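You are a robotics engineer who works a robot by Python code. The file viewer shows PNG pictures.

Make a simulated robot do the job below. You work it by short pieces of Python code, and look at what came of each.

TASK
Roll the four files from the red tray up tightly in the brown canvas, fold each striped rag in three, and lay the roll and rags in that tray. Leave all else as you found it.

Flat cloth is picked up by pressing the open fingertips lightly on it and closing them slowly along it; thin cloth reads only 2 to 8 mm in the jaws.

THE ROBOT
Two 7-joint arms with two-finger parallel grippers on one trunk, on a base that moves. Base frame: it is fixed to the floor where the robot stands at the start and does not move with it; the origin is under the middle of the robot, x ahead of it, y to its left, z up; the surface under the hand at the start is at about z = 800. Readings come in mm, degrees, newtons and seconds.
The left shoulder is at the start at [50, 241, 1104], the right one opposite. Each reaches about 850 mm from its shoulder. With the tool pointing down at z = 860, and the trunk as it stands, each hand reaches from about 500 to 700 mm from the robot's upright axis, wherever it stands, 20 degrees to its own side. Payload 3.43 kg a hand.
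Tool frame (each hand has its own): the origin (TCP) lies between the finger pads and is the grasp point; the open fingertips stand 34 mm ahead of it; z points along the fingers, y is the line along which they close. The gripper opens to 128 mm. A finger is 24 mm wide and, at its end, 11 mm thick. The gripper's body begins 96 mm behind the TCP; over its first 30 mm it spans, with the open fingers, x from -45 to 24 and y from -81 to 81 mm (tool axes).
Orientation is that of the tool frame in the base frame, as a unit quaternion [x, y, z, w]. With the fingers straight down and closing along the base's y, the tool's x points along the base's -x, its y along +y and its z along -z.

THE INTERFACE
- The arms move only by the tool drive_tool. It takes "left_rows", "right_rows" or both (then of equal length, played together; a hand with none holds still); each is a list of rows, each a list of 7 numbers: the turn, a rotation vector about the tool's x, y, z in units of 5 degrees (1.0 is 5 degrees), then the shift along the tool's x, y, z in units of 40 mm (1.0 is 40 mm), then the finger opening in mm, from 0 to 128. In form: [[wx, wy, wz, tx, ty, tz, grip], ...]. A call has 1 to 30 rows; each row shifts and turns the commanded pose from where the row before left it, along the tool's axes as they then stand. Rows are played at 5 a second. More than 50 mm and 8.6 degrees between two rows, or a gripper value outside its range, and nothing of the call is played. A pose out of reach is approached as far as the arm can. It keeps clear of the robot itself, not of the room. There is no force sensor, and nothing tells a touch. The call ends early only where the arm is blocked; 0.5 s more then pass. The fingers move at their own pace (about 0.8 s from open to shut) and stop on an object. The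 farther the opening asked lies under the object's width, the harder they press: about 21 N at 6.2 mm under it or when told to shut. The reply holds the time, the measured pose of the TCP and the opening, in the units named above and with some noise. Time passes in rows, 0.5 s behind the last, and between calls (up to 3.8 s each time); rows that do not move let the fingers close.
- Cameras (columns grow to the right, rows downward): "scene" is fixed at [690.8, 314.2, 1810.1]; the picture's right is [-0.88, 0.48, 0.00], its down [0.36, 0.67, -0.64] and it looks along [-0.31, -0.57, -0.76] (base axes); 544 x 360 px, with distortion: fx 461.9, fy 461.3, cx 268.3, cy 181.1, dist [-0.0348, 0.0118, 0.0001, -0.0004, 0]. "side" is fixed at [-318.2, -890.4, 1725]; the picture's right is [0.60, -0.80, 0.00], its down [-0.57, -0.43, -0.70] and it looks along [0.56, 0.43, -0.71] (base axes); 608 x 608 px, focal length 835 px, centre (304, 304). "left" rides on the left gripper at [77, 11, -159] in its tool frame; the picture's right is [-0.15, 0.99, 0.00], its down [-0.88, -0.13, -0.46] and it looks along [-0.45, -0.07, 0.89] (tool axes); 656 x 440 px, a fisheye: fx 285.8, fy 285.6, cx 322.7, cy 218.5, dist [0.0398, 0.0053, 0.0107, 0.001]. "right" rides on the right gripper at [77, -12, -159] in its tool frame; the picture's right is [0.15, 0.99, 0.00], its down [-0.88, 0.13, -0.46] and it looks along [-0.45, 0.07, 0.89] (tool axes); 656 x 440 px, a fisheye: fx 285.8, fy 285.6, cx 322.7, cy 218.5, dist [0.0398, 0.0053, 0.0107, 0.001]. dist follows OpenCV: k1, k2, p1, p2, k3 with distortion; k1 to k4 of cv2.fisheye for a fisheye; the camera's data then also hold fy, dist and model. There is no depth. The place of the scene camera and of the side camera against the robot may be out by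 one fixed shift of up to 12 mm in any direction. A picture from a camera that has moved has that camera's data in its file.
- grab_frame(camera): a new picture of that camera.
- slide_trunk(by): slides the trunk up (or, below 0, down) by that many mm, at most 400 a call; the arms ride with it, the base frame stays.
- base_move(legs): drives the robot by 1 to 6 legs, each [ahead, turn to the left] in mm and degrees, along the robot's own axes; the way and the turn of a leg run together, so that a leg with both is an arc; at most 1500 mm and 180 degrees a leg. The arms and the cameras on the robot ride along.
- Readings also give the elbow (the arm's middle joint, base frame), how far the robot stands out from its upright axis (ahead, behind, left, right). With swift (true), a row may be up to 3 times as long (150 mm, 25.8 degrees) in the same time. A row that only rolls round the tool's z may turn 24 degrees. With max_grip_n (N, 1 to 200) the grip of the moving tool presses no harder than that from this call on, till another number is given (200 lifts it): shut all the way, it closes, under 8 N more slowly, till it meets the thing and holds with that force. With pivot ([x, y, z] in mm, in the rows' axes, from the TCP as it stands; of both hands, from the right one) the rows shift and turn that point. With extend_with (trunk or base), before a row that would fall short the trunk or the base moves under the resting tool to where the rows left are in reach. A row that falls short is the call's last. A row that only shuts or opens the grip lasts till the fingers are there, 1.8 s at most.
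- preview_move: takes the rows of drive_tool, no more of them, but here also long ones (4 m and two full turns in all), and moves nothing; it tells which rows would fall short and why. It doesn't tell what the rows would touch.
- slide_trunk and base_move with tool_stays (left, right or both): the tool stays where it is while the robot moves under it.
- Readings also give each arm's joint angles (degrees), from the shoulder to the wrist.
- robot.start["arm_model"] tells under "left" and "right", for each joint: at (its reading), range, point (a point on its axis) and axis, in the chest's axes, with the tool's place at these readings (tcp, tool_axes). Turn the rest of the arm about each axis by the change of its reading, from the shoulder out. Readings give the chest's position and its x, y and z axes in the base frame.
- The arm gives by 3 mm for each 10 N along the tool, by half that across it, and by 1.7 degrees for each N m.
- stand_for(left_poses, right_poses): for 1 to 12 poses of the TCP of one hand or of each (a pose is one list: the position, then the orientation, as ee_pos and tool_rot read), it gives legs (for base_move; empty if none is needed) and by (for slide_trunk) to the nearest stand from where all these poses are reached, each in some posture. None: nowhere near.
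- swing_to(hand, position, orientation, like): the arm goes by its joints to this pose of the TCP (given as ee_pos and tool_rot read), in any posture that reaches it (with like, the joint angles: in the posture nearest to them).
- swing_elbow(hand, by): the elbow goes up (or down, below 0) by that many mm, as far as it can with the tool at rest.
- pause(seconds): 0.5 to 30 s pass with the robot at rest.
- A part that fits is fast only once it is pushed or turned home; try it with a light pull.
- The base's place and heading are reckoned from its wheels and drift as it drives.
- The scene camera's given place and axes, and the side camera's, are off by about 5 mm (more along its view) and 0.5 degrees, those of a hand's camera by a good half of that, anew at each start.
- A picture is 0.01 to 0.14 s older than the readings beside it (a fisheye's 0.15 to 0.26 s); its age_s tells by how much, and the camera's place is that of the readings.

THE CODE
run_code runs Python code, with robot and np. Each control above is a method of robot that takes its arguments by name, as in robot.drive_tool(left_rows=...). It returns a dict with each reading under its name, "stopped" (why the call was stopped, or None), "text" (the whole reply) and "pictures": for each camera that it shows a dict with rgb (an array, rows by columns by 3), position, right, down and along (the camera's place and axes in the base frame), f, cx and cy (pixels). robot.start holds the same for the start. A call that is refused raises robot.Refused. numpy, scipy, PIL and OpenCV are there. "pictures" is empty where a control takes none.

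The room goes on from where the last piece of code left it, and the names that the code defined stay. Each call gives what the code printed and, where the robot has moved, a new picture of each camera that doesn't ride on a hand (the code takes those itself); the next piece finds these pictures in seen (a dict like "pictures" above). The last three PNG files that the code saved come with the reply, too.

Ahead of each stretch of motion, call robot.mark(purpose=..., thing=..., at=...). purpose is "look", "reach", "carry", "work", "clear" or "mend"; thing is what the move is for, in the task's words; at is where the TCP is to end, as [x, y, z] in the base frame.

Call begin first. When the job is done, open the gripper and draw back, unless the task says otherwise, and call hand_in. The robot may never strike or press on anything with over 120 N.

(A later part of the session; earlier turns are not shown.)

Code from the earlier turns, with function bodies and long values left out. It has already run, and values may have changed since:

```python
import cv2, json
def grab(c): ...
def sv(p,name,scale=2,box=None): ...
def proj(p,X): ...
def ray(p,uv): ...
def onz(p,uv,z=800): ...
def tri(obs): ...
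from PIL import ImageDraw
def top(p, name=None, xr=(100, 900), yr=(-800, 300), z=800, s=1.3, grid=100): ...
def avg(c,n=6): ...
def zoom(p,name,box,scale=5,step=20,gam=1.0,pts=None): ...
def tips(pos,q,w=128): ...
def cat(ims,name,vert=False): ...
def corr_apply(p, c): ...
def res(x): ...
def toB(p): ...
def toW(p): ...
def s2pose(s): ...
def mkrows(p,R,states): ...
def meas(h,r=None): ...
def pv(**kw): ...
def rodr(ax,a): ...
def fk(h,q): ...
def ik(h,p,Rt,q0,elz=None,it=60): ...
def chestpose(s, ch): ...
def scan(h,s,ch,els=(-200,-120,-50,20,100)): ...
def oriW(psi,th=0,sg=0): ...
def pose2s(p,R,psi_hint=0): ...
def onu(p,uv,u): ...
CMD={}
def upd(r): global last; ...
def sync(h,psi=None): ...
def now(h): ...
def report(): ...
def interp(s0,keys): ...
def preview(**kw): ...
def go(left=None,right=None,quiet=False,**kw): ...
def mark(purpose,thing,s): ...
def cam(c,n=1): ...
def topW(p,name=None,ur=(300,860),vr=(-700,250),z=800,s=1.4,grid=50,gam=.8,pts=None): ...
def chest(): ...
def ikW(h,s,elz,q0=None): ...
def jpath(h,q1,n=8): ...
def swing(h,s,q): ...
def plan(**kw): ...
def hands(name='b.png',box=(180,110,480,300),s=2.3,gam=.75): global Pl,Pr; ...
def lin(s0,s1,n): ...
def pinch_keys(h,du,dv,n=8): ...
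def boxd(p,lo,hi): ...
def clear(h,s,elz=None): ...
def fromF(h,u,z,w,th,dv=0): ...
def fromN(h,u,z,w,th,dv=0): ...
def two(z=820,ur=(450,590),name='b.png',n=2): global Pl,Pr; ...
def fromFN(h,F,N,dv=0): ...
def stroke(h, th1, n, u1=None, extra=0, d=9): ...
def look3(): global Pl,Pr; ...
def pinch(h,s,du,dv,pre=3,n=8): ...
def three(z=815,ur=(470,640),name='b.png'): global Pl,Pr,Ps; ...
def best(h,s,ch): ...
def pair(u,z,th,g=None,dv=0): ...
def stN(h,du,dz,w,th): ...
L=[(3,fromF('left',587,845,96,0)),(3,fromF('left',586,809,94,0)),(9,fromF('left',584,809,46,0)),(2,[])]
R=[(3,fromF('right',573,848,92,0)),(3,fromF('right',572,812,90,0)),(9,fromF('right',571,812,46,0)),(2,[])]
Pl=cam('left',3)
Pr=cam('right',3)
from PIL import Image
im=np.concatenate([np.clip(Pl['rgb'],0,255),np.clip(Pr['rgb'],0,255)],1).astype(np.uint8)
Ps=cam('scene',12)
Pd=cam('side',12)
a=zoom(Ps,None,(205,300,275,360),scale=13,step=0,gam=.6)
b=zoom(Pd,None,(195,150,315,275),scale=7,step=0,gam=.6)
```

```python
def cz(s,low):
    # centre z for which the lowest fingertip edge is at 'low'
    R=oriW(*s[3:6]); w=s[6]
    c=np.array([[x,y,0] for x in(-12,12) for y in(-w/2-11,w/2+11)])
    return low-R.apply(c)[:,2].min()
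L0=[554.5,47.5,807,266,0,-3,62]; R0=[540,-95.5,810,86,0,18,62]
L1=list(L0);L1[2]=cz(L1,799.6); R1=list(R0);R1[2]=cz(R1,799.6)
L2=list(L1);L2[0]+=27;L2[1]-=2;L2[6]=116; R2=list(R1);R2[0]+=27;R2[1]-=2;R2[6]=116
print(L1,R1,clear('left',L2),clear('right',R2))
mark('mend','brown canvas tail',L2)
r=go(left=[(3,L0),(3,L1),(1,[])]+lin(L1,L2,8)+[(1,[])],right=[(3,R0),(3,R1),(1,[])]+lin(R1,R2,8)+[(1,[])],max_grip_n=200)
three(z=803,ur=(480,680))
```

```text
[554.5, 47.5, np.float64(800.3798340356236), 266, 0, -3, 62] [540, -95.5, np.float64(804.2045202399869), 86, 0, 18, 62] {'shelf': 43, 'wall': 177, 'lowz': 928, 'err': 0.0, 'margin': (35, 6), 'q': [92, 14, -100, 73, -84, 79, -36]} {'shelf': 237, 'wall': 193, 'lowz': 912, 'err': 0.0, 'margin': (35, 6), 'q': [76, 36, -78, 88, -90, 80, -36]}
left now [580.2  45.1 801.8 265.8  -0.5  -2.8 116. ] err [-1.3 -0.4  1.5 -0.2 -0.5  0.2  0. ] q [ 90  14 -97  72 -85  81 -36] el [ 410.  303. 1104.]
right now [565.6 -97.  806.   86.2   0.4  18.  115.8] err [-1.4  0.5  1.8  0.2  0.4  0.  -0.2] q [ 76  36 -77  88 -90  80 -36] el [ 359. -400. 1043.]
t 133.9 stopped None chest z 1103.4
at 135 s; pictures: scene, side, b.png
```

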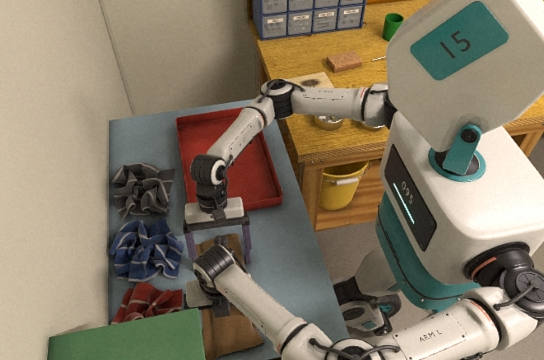

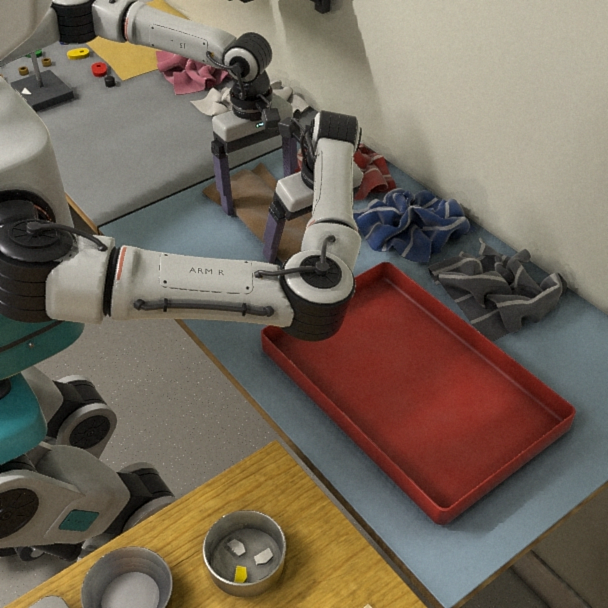

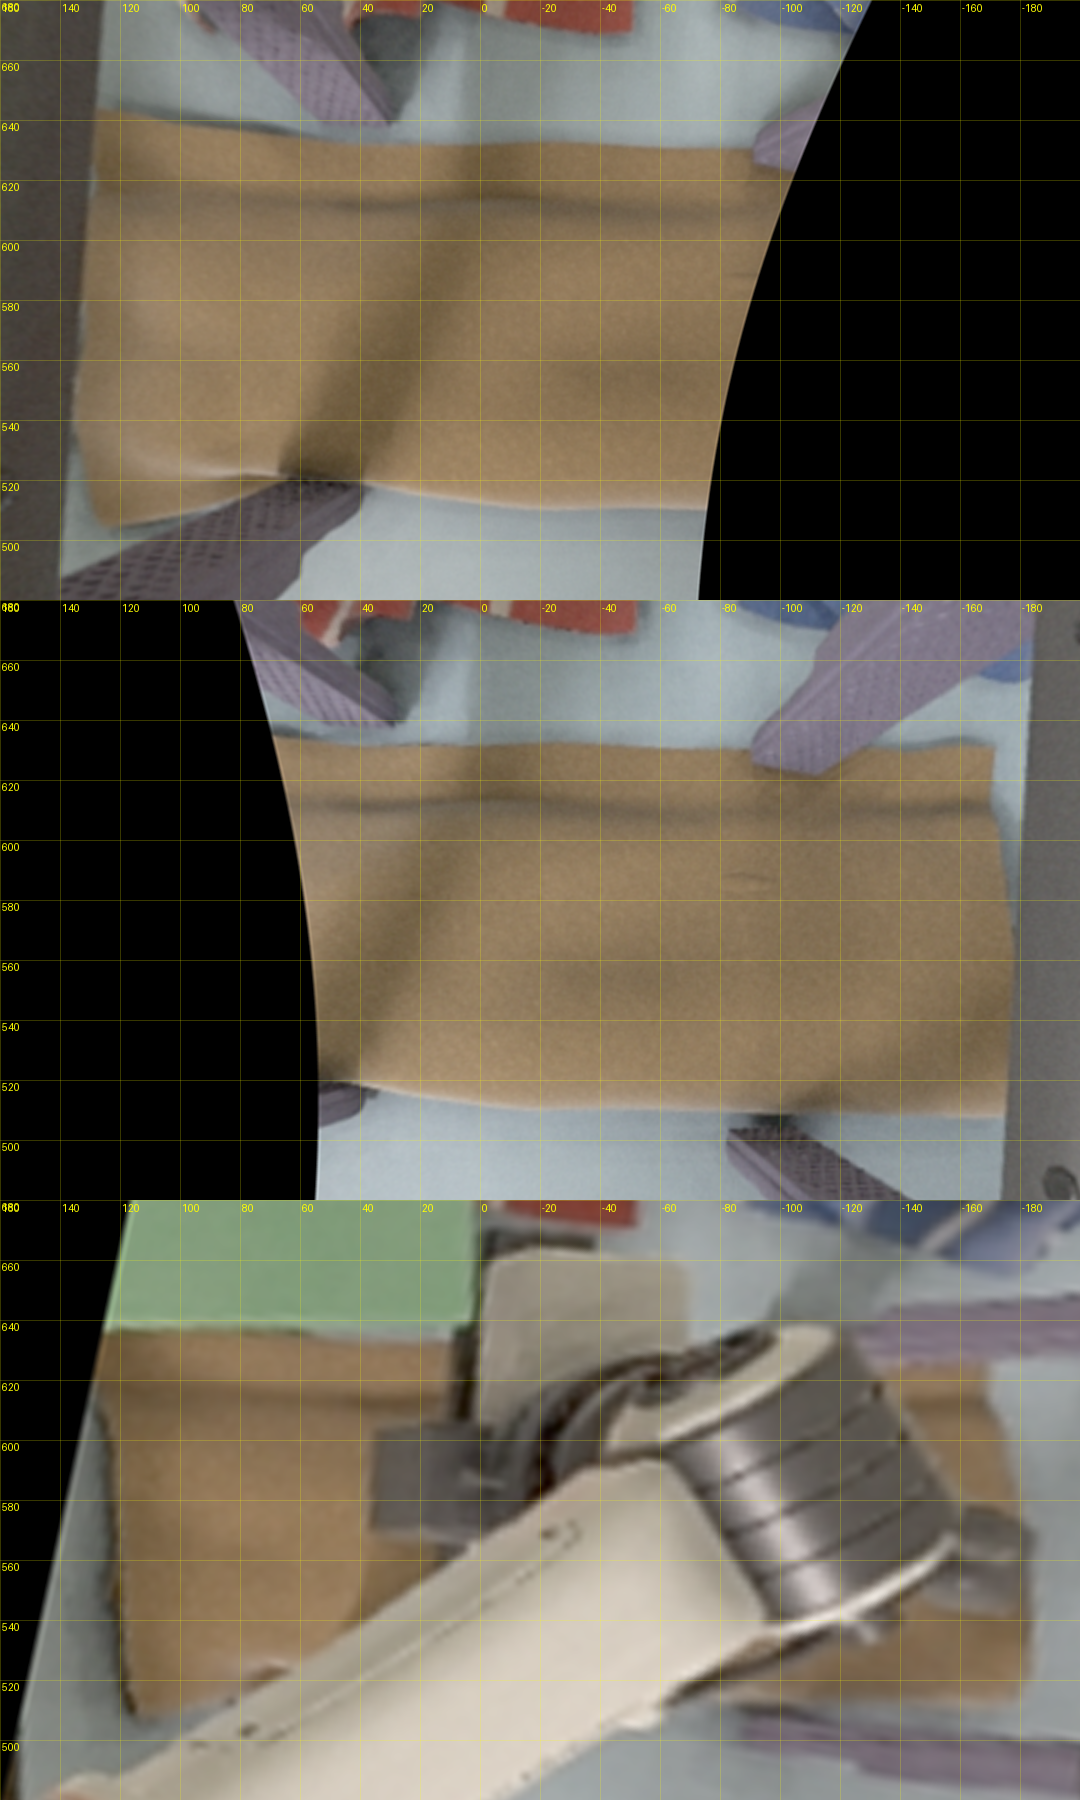

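```python
La=[578,45.5,810,266,-2,-3,112]; Lb=[574,45.5,808,266,-2,-3,104]; Lc=list(Lb); Lc[2]=cz(Lc,799.3)
Ld=list(Lc); Ld[0]+=14; Ld[1]-=1; Ld[6]=120; Ld[2]=cz(Ld,799.3)
Rd=list(CMD['right']); Rd[0]+=16; Rd[1]-=1; Rd[6]=128
print(clear('left',Ld))
for s in ([630,25,801,268,0,0,36],[630,20,801,268,0,3,36],[630,40,801,268,0,8,36],[630,25,860,268,10,0,0]): print(s,clear('left',s))
mark('mend','brown canvas tail',Ld)
r=go(left=[(2,La),(2,Lb),(2,Lc),(1,[])]+lin(Lc,Ld,4)+[(1,[])],right=[(7,[])]+lin(CMD['right'],Rd,4)+[(1,[])],max_grip_n=200)
three(z=803,ur=(490,690))
```

```text
{'shelf': 35, 'wall': 165, 'lowz': 927, 'err': 0.0, 'margin': (32, 6), 'q': [91, 12, -97, 67, -83, 82, -39]}
[630, 25, 801, 268, 0, 0, 36] {'shelf': 44, 'wall': 129, 'lowz': 931, 'err': 0.0, 'margin': (23, 2), 'q': [91, 0, -100, 48, -83, 83, -44]}
[630, 20, 801, 268, 0, 3, 36] {'shelf': 59, 'wall': 129, 'lowz': 929, 'err': 0.0, 'margin': (19, 2), 'q': [91, -4, -101, 44, -83, 85, -45]}
[630, 40, 801, 268, 0, 8, 36] {'shelf': 62, 'wall': 129, 'lowz': 926, 'err': 0.0, 'margin': (18, 2), 'q': [91, -4, -102, 43, -86, 88, -45]}
[630, 25, 860, 268, 10, 0, 0] {'shelf': 57, 'wall': 153, 'lowz': 974, 'err': 0.0, 'margin': (25, 6), 'q': [90, 8, -85, 67, -101, 89, -33]}
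left now [588.2  44.2 803.7 266.1  -1.7  -2.9 120.2] err [ 0.2 -0.3  1.5  0.1  0.3  0.1  0.2] q [ 90  12 -96  67 -84  83 -39] el [ 412.  293. 1102.]
right now [581.6 -98.1 805.8  86.3   0.5  18.4 127.6] err [-1.4  0.4  1.6  0.3  0.5  0.4 -0.4] q [ 76  34 -76  84 -90  80 -39] el [ 364. -392. 1043.]
t 137.9 stopped None chest z 1103.5
at 139 s; pictures: scene, side, b.png
```

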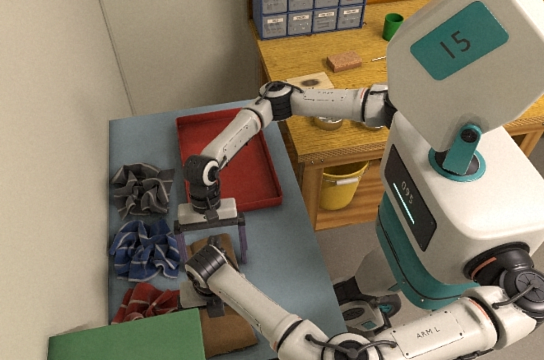

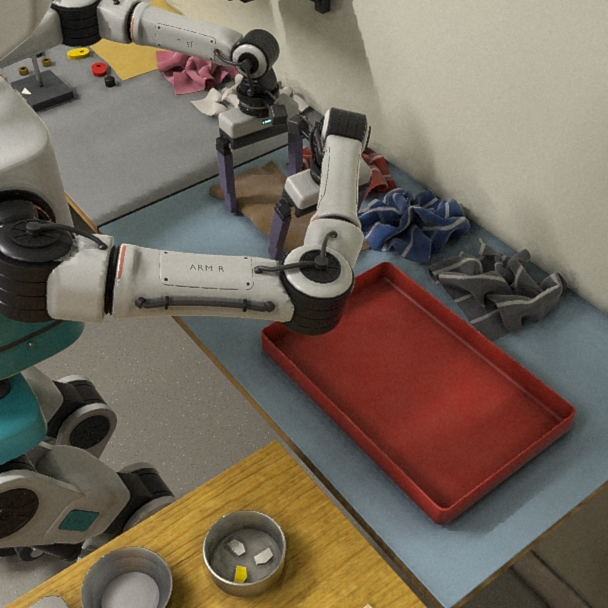

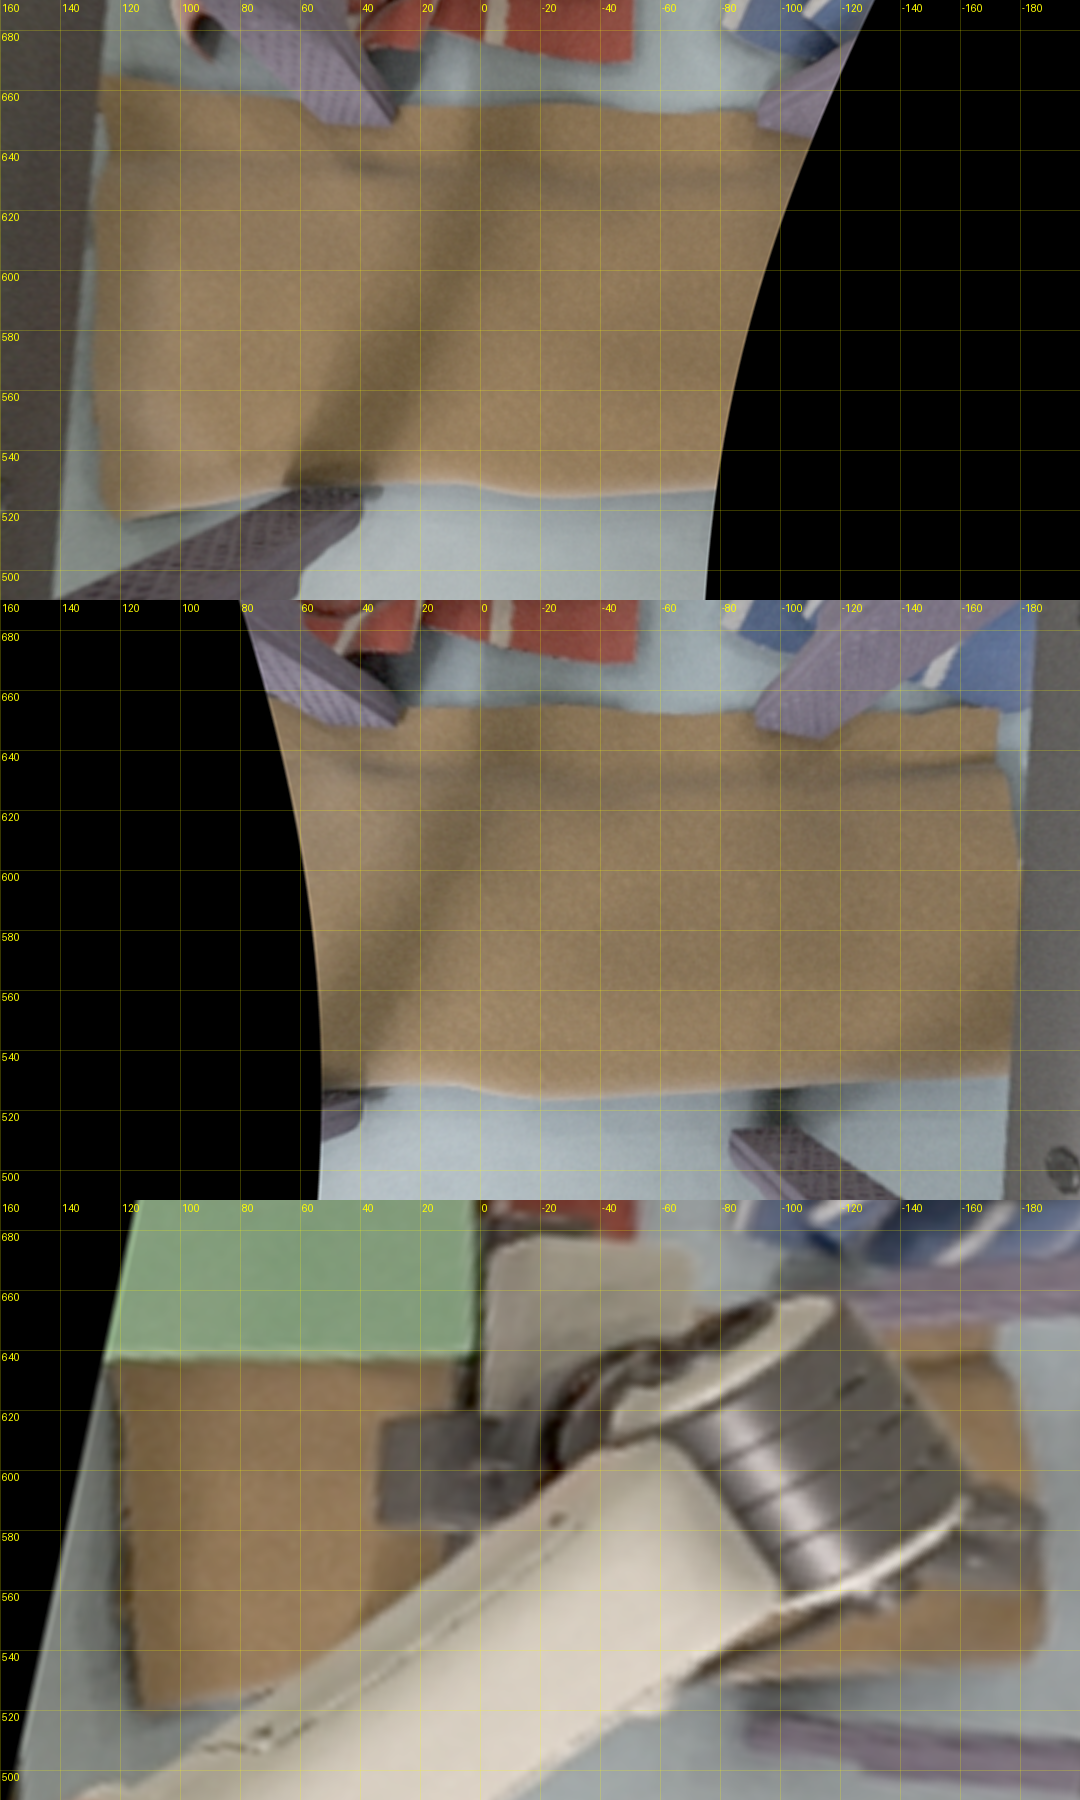

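```python
from scipy import ndimage as ndi
import matplotlib; matplotlib.use('Agg'); import matplotlib.pyplot as plt
def warpW(p,img,ur,vr,z,s):
    Wd=int((vr[1]-vr[0])*s);H=int((ur[1]-ur[0])*s)
    V,U=np.meshgrid(vr[1]-np.arange(Wd)/s,ur[1]-np.arange(H)/s)
    X=toB(np.stack([U,V,np.full_like(U,z)],-1).reshape(-1,3)).reshape(H,Wd,3)
    uv=proj(p,X).astype(np.float32)
    return cv2.remap(img.astype(np.float32),uv[...,0],uv[...,1],cv2.INTER_CUBIC)
def sweep(A,B,ur,vr,zs,s=1.5,win=(5,12),hp=2.0):
    g=lambda p:np.log(np.asarray(p['rgb'],float).mean(2)+8)
    a=g(A);b=g(B);a=a-ndi.gaussian_filter(a,hp);b=b-ndi.gaussian_filter(b,hp)
    a=np.clip(a,-.03,.03);b=np.clip(b,-.03,.03)
    C=[]
    for z in zs:
        x=warpW(A,a,ur,vr,z,s);y=warpW(B,b,ur,vr,z,s);f=lambda q:ndi.gaussian_filter(q,win)
        C.append(f(x*y)/np.sqrt(f(x*x)*f(y*y)+1e-12))
    return np.array(C)
Pl=cam('left',16);Pr=cam('right',16)
zs=np.arange(796,845,1.0);ur=(510,670);vr=(-80,55)
C=sweep(Pl,Pr,ur,vr,zs)
fig,ax=plt.subplots(4,1,figsize=(12,14))
for a,v in zip(ax,(35,10,-25,-60)):
    j=int((vr[1]-v)*1.5); a.imshow(C[::-1,::-1,j],extent=(ur[0],ur[1],zs[0],zs[-1]),vmin=0,vmax=.8);a.set_title(str(v));a.grid(alpha=.3)
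plt.tight_layout();plt.savefig('a.png',dpi=80);plt.close()
cat([zoom(Pl,None,(150,0,450,300),3,0,.6),zoom(Pr,None,(200,0,500,300),3,0,.6)],'b.png')
```

```text
Traceback (most recent call last):
  File "code64", line 2, in <module>
    import matplotlib; matplotlib.use('Agg'); import matplotlib.pyplot as plt
    ^^^^^^^^^^^^^^^^^
ModuleNotFoundError: No module named 'matplotlib'
at 139 s; pictures: none, as the robot has not moved
```

```python
from scipy import ndimage as ndi
def warpW(p,img,ur,vr,z,s):
    Wd=int((vr[1]-vr[0])*s);H=int((ur[1]-ur[0])*s)
    V,U=np.meshgrid(vr[1]-np.arange(Wd)/s,ur[1]-np.arange(H)/s)
    X=toB(np.stack([U,V,np.full_like(U,z)],-1).reshape(-1,3)).reshape(H,Wd,3)
    uv=proj(p,X).astype(np.float32)
    return cv2.remap(img.astype(np.float32),uv[...,0],uv[...,1],cv2.INTER_CUBIC)
def sweep(A,B,ur,vr,zs,s=1.5,win=(5,12),hp=2.0,cl=.03):
    g=lambda p:np.log(np.asarray(p['rgb'],float).mean(2)+8)
    a=g(A);b=g(B);a=a-ndi.gaussian_filter(a,hp);b=b-ndi.gaussian_filter(b,hp)
    a=np.clip(a,-cl,cl);b=np.clip(b,-cl,cl)
    C=[]
    for z in zs:
        x=warpW(A,a,ur,vr,z,s);y=warpW(B,b,ur,vr,z,s);f=lambda q:ndi.gaussian_filter(q,win)
        C.append(f(x*y)/np.sqrt(f(x*x)*f(y*y)+1e-12))
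    return np.array(C)
def profiles(C,ur,vr,zs,vs,s=1.5,k=6,name='a.png'):
    ims=[]
    for v in vs:
        j=int((vr[1]-v)*s); m=np.clip(C[::-1,::-1,j]/.8,0,1)**1.5
        im=Image.fromarray((m*255).astype(np.uint8)).resize((int((ur[1]-ur[0])*k),int(len(zs)*(zs[1]-zs[0])*k)),Image.BICUBIC).convert('RGB');d=ImageDraw.Draw(im,'RGBA')
        for u in range(int(np.ceil(ur[0]/10)*10),ur[1],10): d.line([((u-ur[0])*k,0),((u-ur[0])*k,im.height)],fill=(255,255,0,50)); d.text(((u-ur[0])*k+2,2),str(u),fill=(255,255,0,255))
        for z in range(int(np.ceil(zs[0]/10)*10),int(zs[-1]),10): Y=(zs[-1]+.5-z)*k; d.line([(0,Y),(im.width,Y)],fill=(255,255,0,50)); d.text((2,Y),str(z),fill=(255,255,0,255))
        d.text((40,20),'v=%d'%v,fill=(0,255,255,255)); ims.append(im)
    return cat(ims,name,True)
Pl=cam('left',16);Pr=cam('right',16)
zs=np.arange(796,845,1.0);ur=(510,670);vr=(-80,55)
C=sweep(Pl,Pr,ur,vr,zs)
profiles(C,ur,vr,zs,(35,10,-25,-60))
cat([zoom(Pl,None,(150,0,450,300),3,0,.6),zoom(Pr,None,(200,0,500,300),3,0,.6)],'b.png')
```

```text
at 143 s; pictures: a.png, b.png
```

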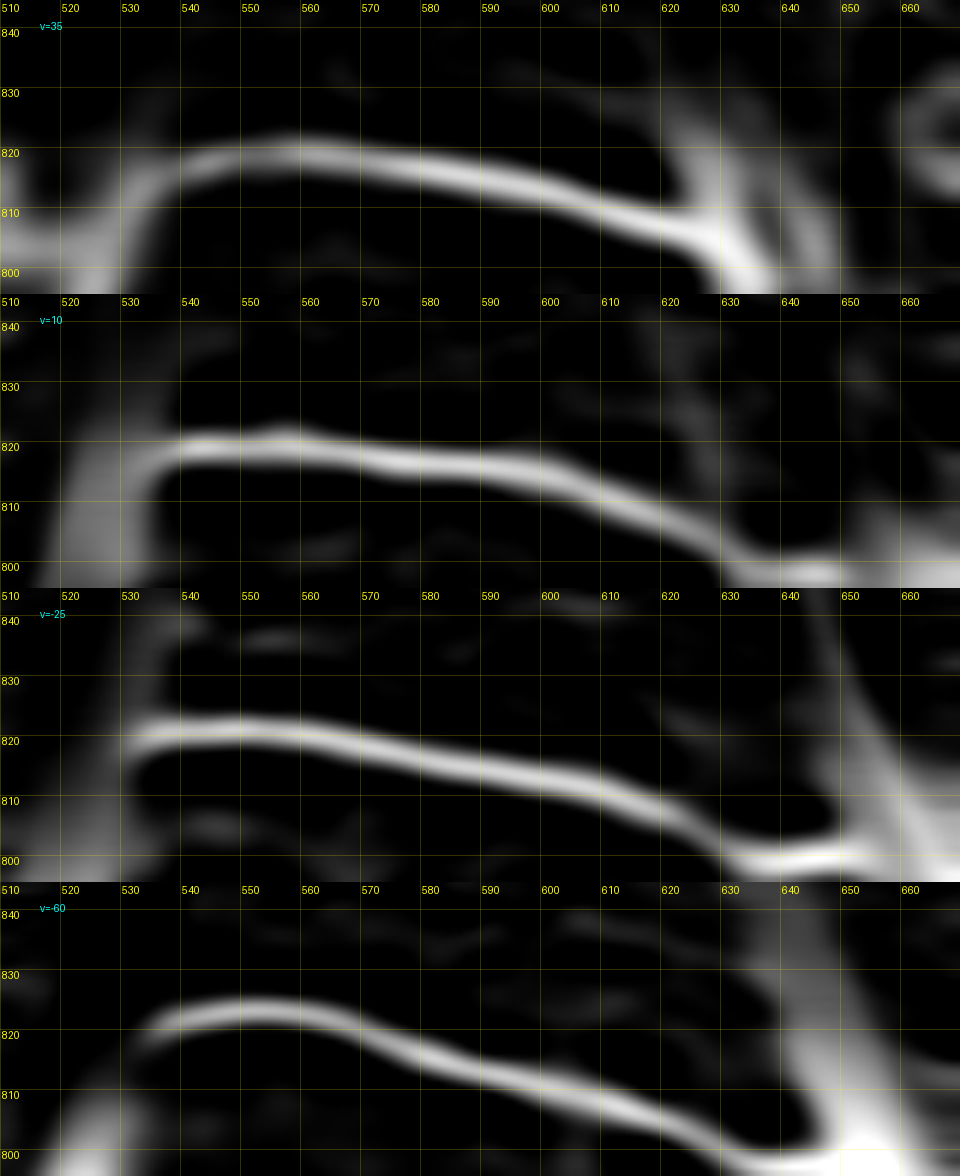

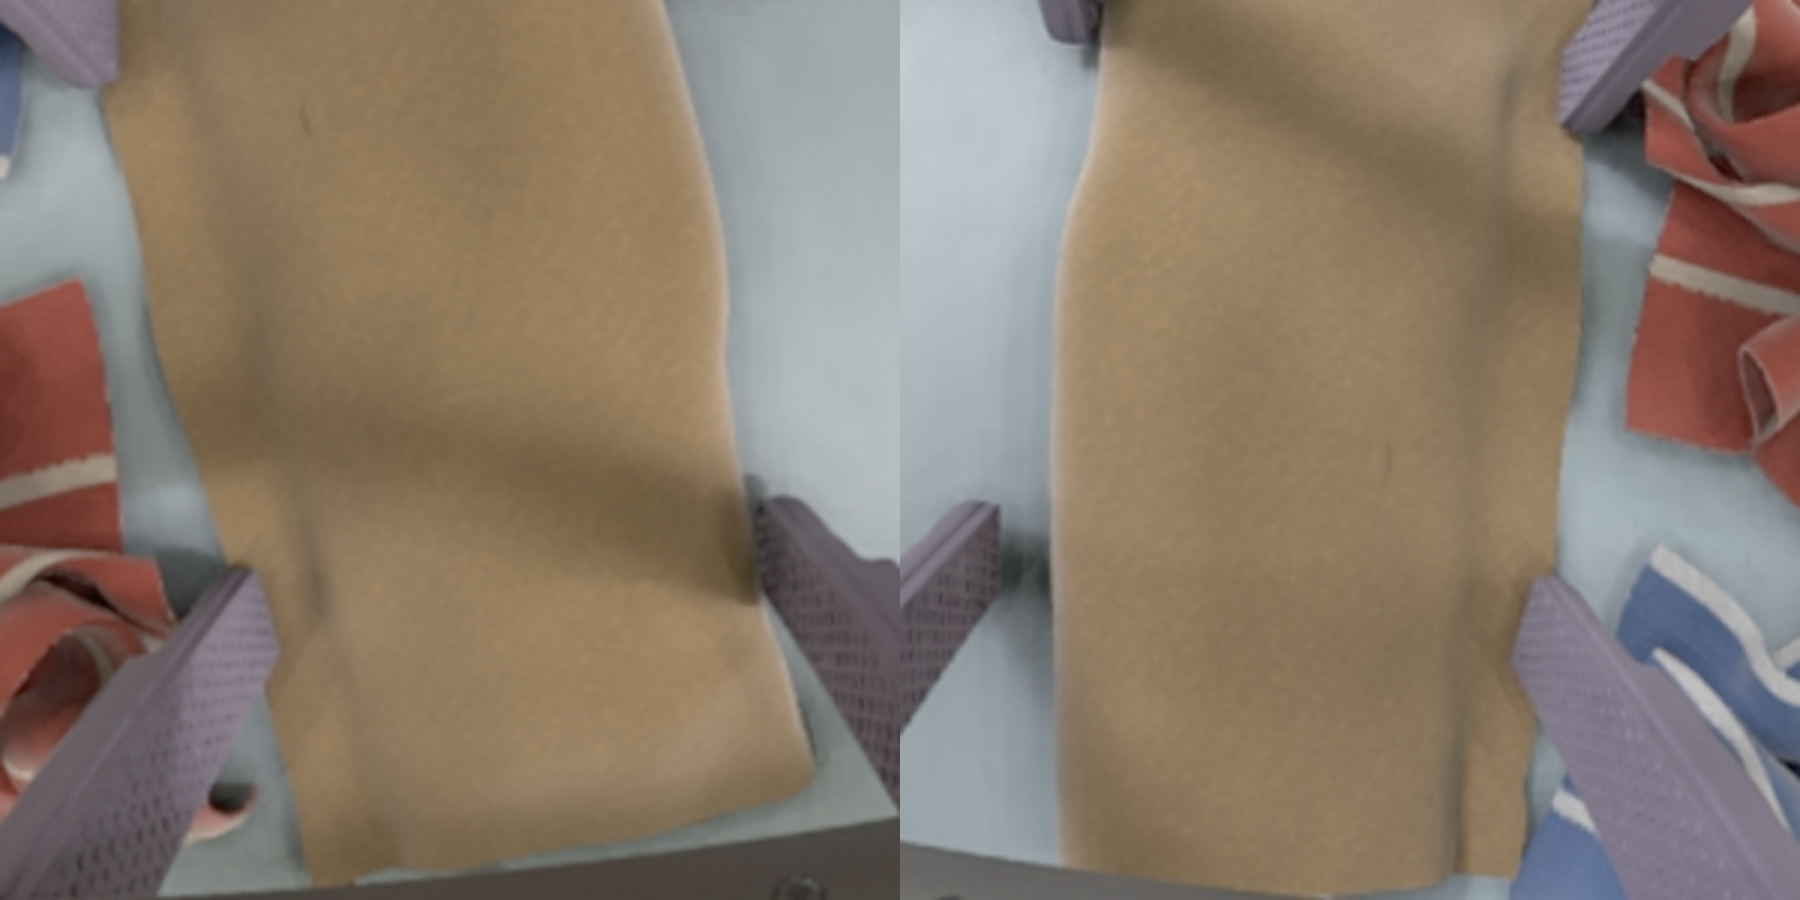

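```python
Lp=[631.5,25,0,269,0,0,35]; Lp[2]=cz(Lp,799.4)
mark('reach','brown canvas hem',Lp)
kl=[(3,[590,42,836,267,0,-2,116]),(4,[631.5,25,834,269,0,0,35])]+pinch('left',Lp,-16,0)
kr=[(3,[584,-100,842,86,0,18,122]),(5,[618,-116,845,89,0,18,60])]
r=go(left=kl,right=kr,max_grip_n=200)
r=go(left=[(4,[605,25,838,269,0,0,0]),(2,[])])
three(z=812,ur=(490,690))
```

```text
left now [617.   25.2 801.2 268.8   0.2  -0.1   2.4] err [ 1.5  0.2  1.8 -0.2  0.2 -0.1  2.4] q [ 90   3 -97  55 -86  84 -40] el [ 415.  247. 1101.]
right now [ 616.3 -116.2  844.1   88.9    0.1   17.8   59.6] err [-1.7 -0.2 -0.9 -0.1  0.1 -0.2 -0.4] q [ 81  31 -75  73 -87  86 -48] el [ 376. -377. 1064.]
t 147.6 stopped None chest z 1103.4
left now [605.5  25.1 837.7 268.8   0.   -0.2   2.2] err [ 0.5  0.1 -0.3 -0.2  0.  -0.2  2.2] q [ 94   5 -96  60 -84  87 -37] el [ 415.  257. 1121.]
right now [ 616.4 -116.1  844.1   88.9    0.1   17.8   59.6] err [-1.6 -0.1 -0.9 -0.1  0.1 -0.2 -0.4] q [ 81  31 -75  73 -87  86 -48] el [ 376. -377. 1064.]
t 149.1 stopped None chest z 1103.4
at 149 s; pictures: scene, side, b.png
```

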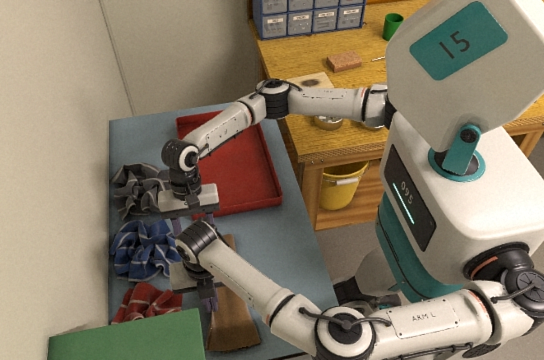

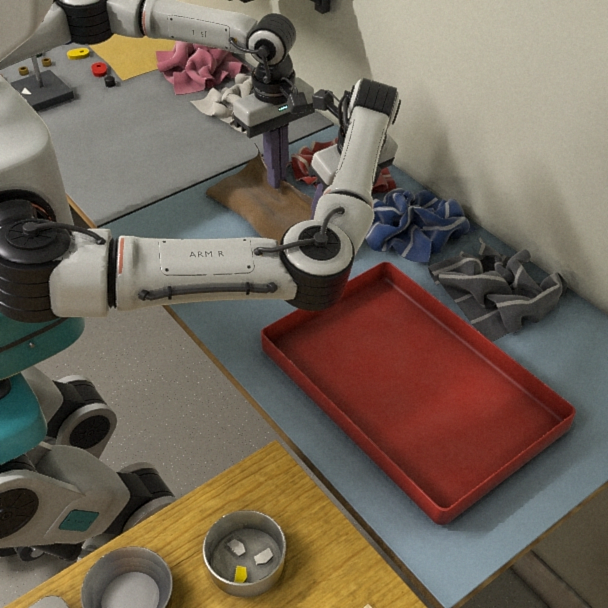

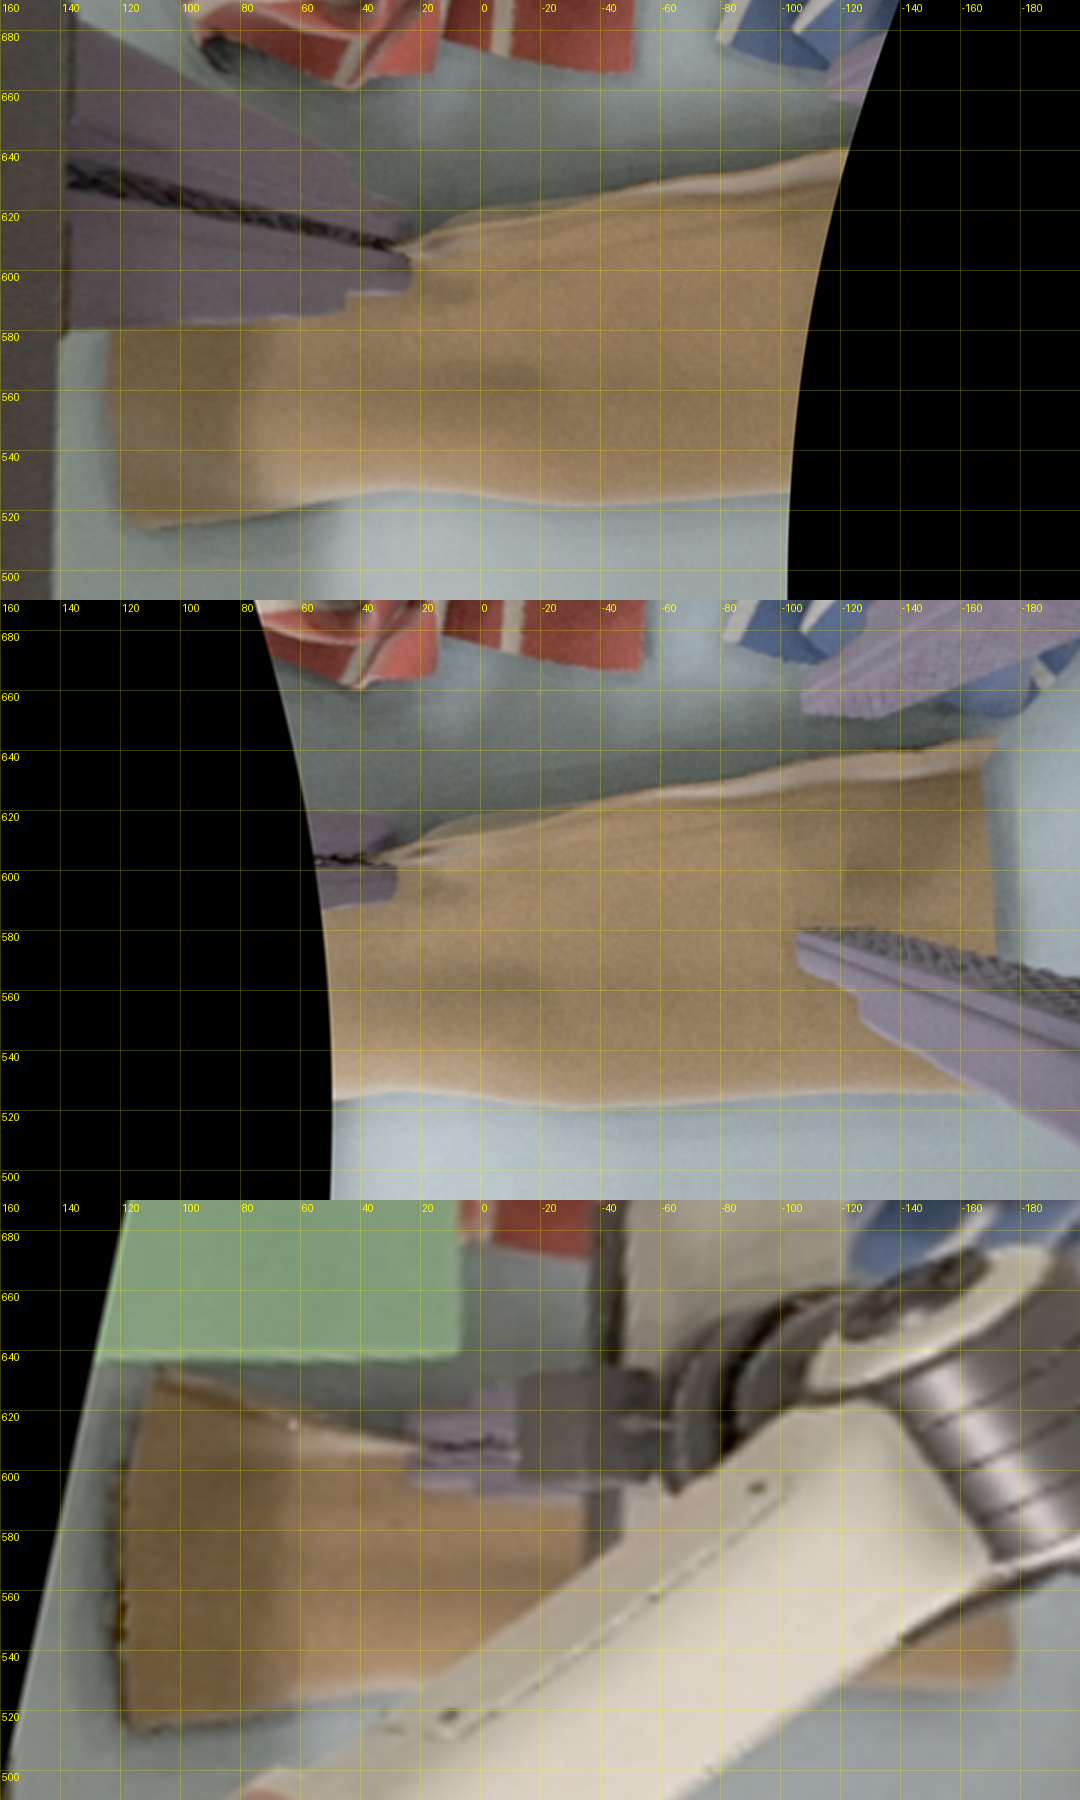

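```python
Pl=cam('left',10);Pr=cam('right',10)
zs=np.arange(796,860,1.0);ur=(510,670);vr=(-115,30)
C=sweep(Pl,Pr,ur,vr,zs,win=(4,8))
profiles(C,ur,vr,zs,(-10,-55,-95))
cat([zoom(Pl,None,(150,0,450,300),3,0,.6),zoom(Pr,None,(200,50,500,350),3,0,.6)],'b.png')
```

```text
at 149 s; pictures: a.png, b.png
```

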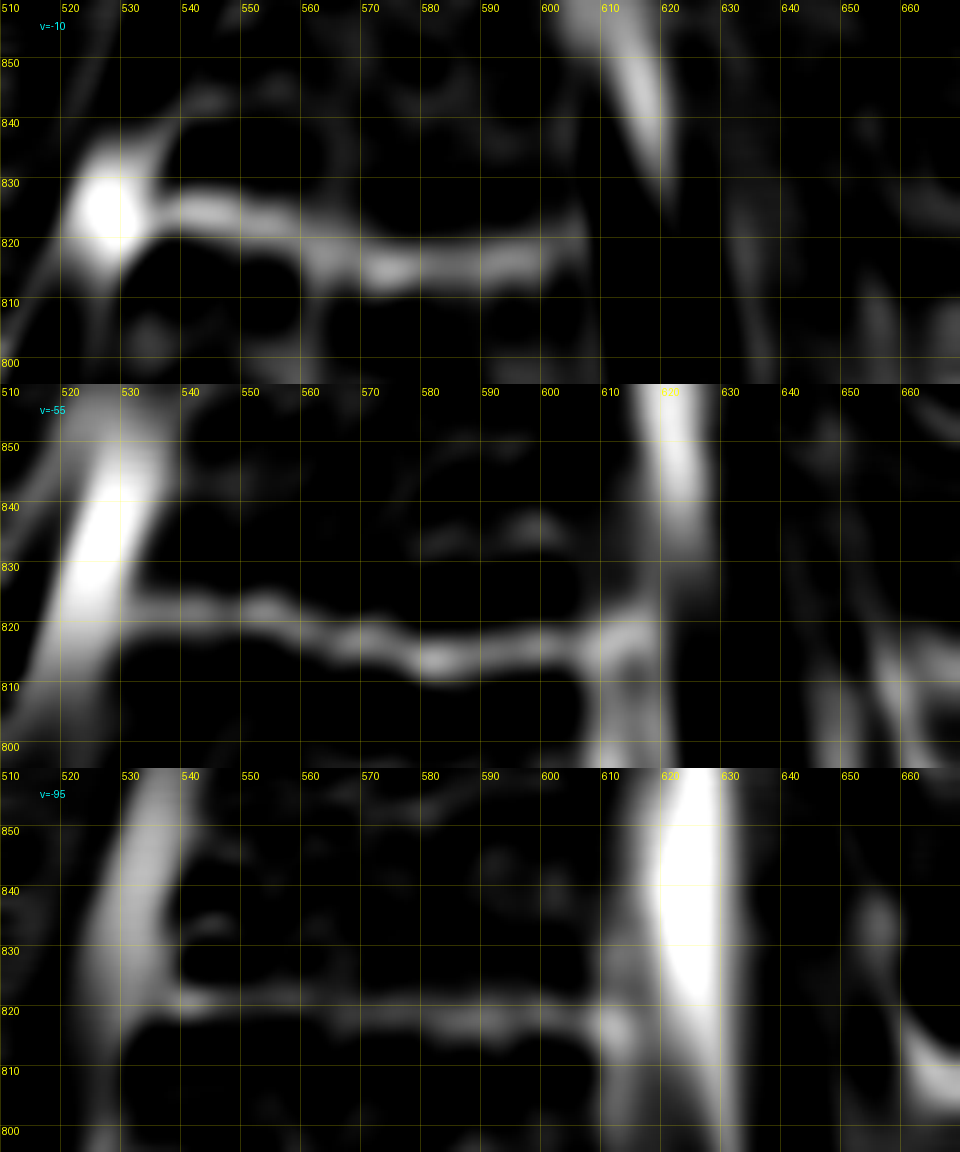

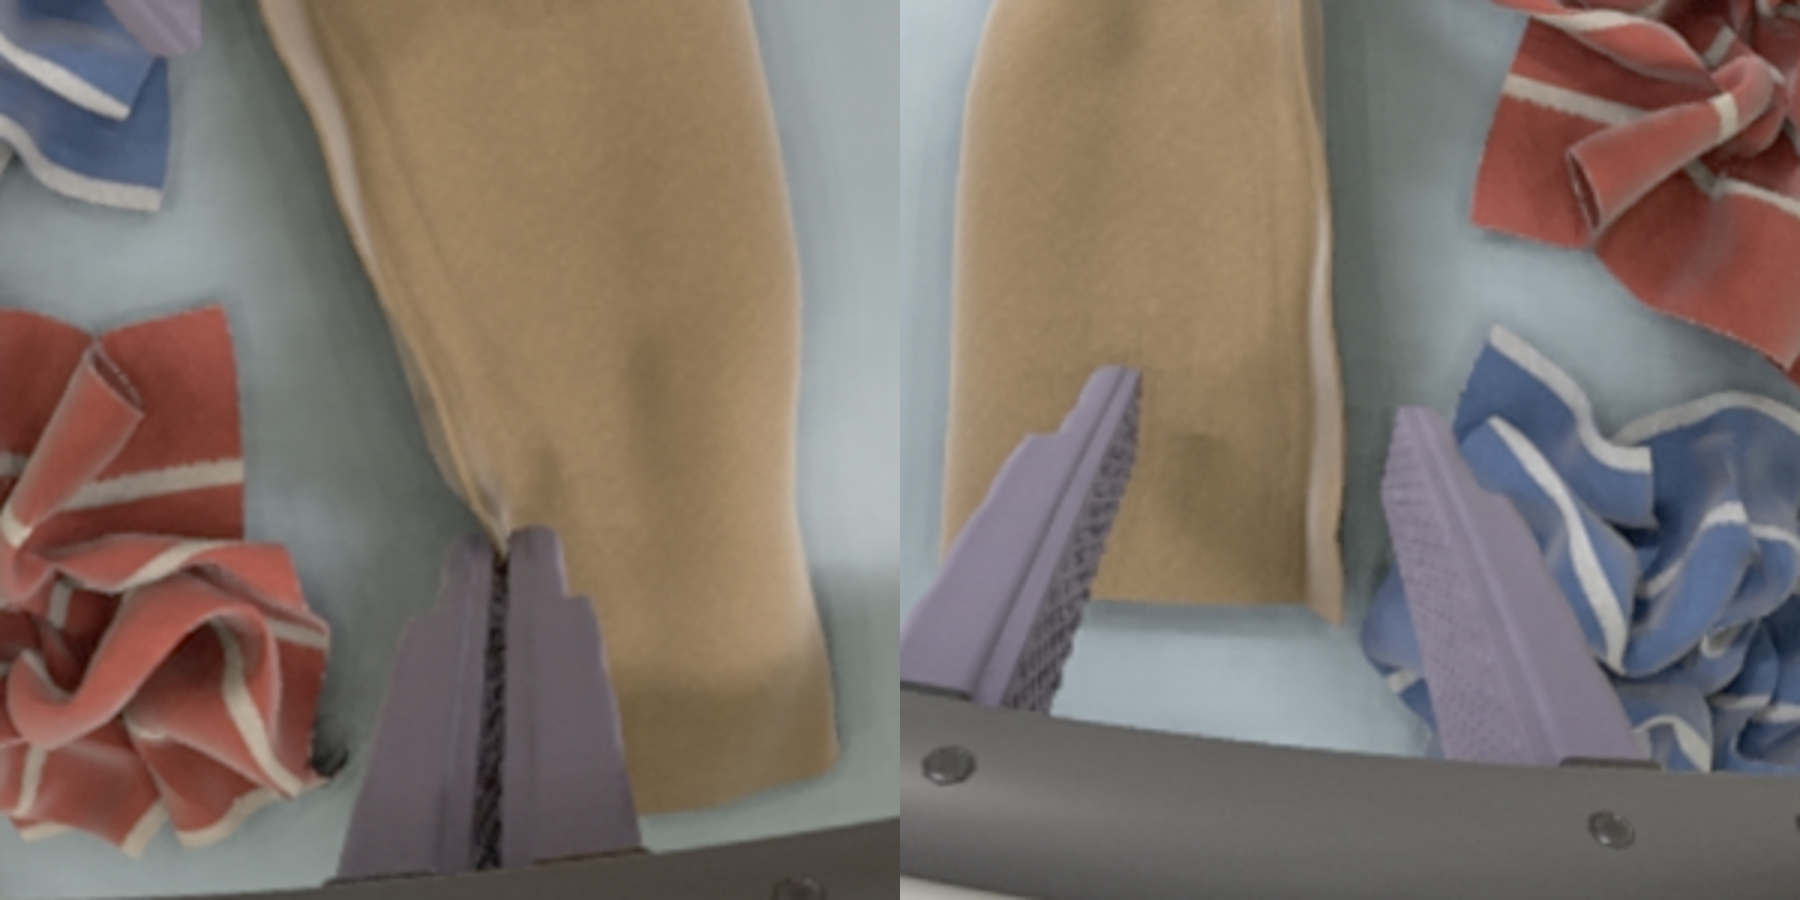

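```python
Rp=[631,-116,822.5,89,0,18,36]
mark('reach','brown canvas hem',Rp)
r=go(right=[(2,[629,-116,838,89,0,18,44]),(2,Rp),(5,Rp[:6]+[0]),(2,[])],max_grip_n=200)
if now('right')[6]>0.6:
    mark('mend','brown canvas',[440,-116,840,89,0,18])
    path=[(4,590,872),(3,555,895),(3,510,897),(3,470,873),(3,440,842),(2,430,826)]
    kl=[(n,[u-4,25,z,269,0,-2,0]) for n,u,z in path]+[(2,[])]
    kr=[(n,[u+d,-116,z+2,89,0,18,0]) for (n,u,z),d in zip(path,(14,6,0,-4,-6,-6))]+[(2,[])]
    r=go(left=kl,right=kr)
Pl=cam('left',4);Pr=cam('right',4);Ps=cam('scene',8);Pd=cam('side',8)
cat([topW(p,None,ur=(400,660),vr=(-200,160),z=810,s=2.2,grid=20,gam=.6) for p in(Pl,Pr)],'b.png',False)
cat([zoom(Ps,None,(170,215,320,360),6,0,.6),zoom(Pd,None,(170,140,350,300),5.4,0,.6)],'a.png')
```

```text
left now [605.6  25.1 837.8 268.8   0.   -0.2   2.2] err [ 0.6  0.1 -0.2 -0.2  0.  -0.2  2.2] q [ 94   5 -96  60 -84  87 -37] el [ 415.  257. 1121.]
right now [ 629.7 -116.   821.9   88.9   -0.1   17.8    1.8] err [-1.3 -0.  -0.6 -0.1 -0.1 -0.2  1.8] q [ 79  29 -75  68 -88  84 -51] el [ 381. -365. 1056.]
t 152.3 stopped None chest z 1103.4
left now [426.1  25.  826.  268.8   0.1  -1.9   2.2] err [ 0.1  0.   0.  -0.2  0.1  0.1  2.2] q [ 96  19 -97 109 -87  81  -2] el [ 403.  332. 1131.]
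right now [ 422.4 -116.4  826.8   88.9   -0.1   17.8    1.8] err [-1.6 -0.4 -1.2 -0.1 -0.1 -0.2  1.8] q [ 74  53 -76 124 -91  80 -20] el [ 298. -470. 1052.]
t 156.4 stopped None chest z 1103.2
at 157 s; pictures: scene, side, b.png, a.png
```

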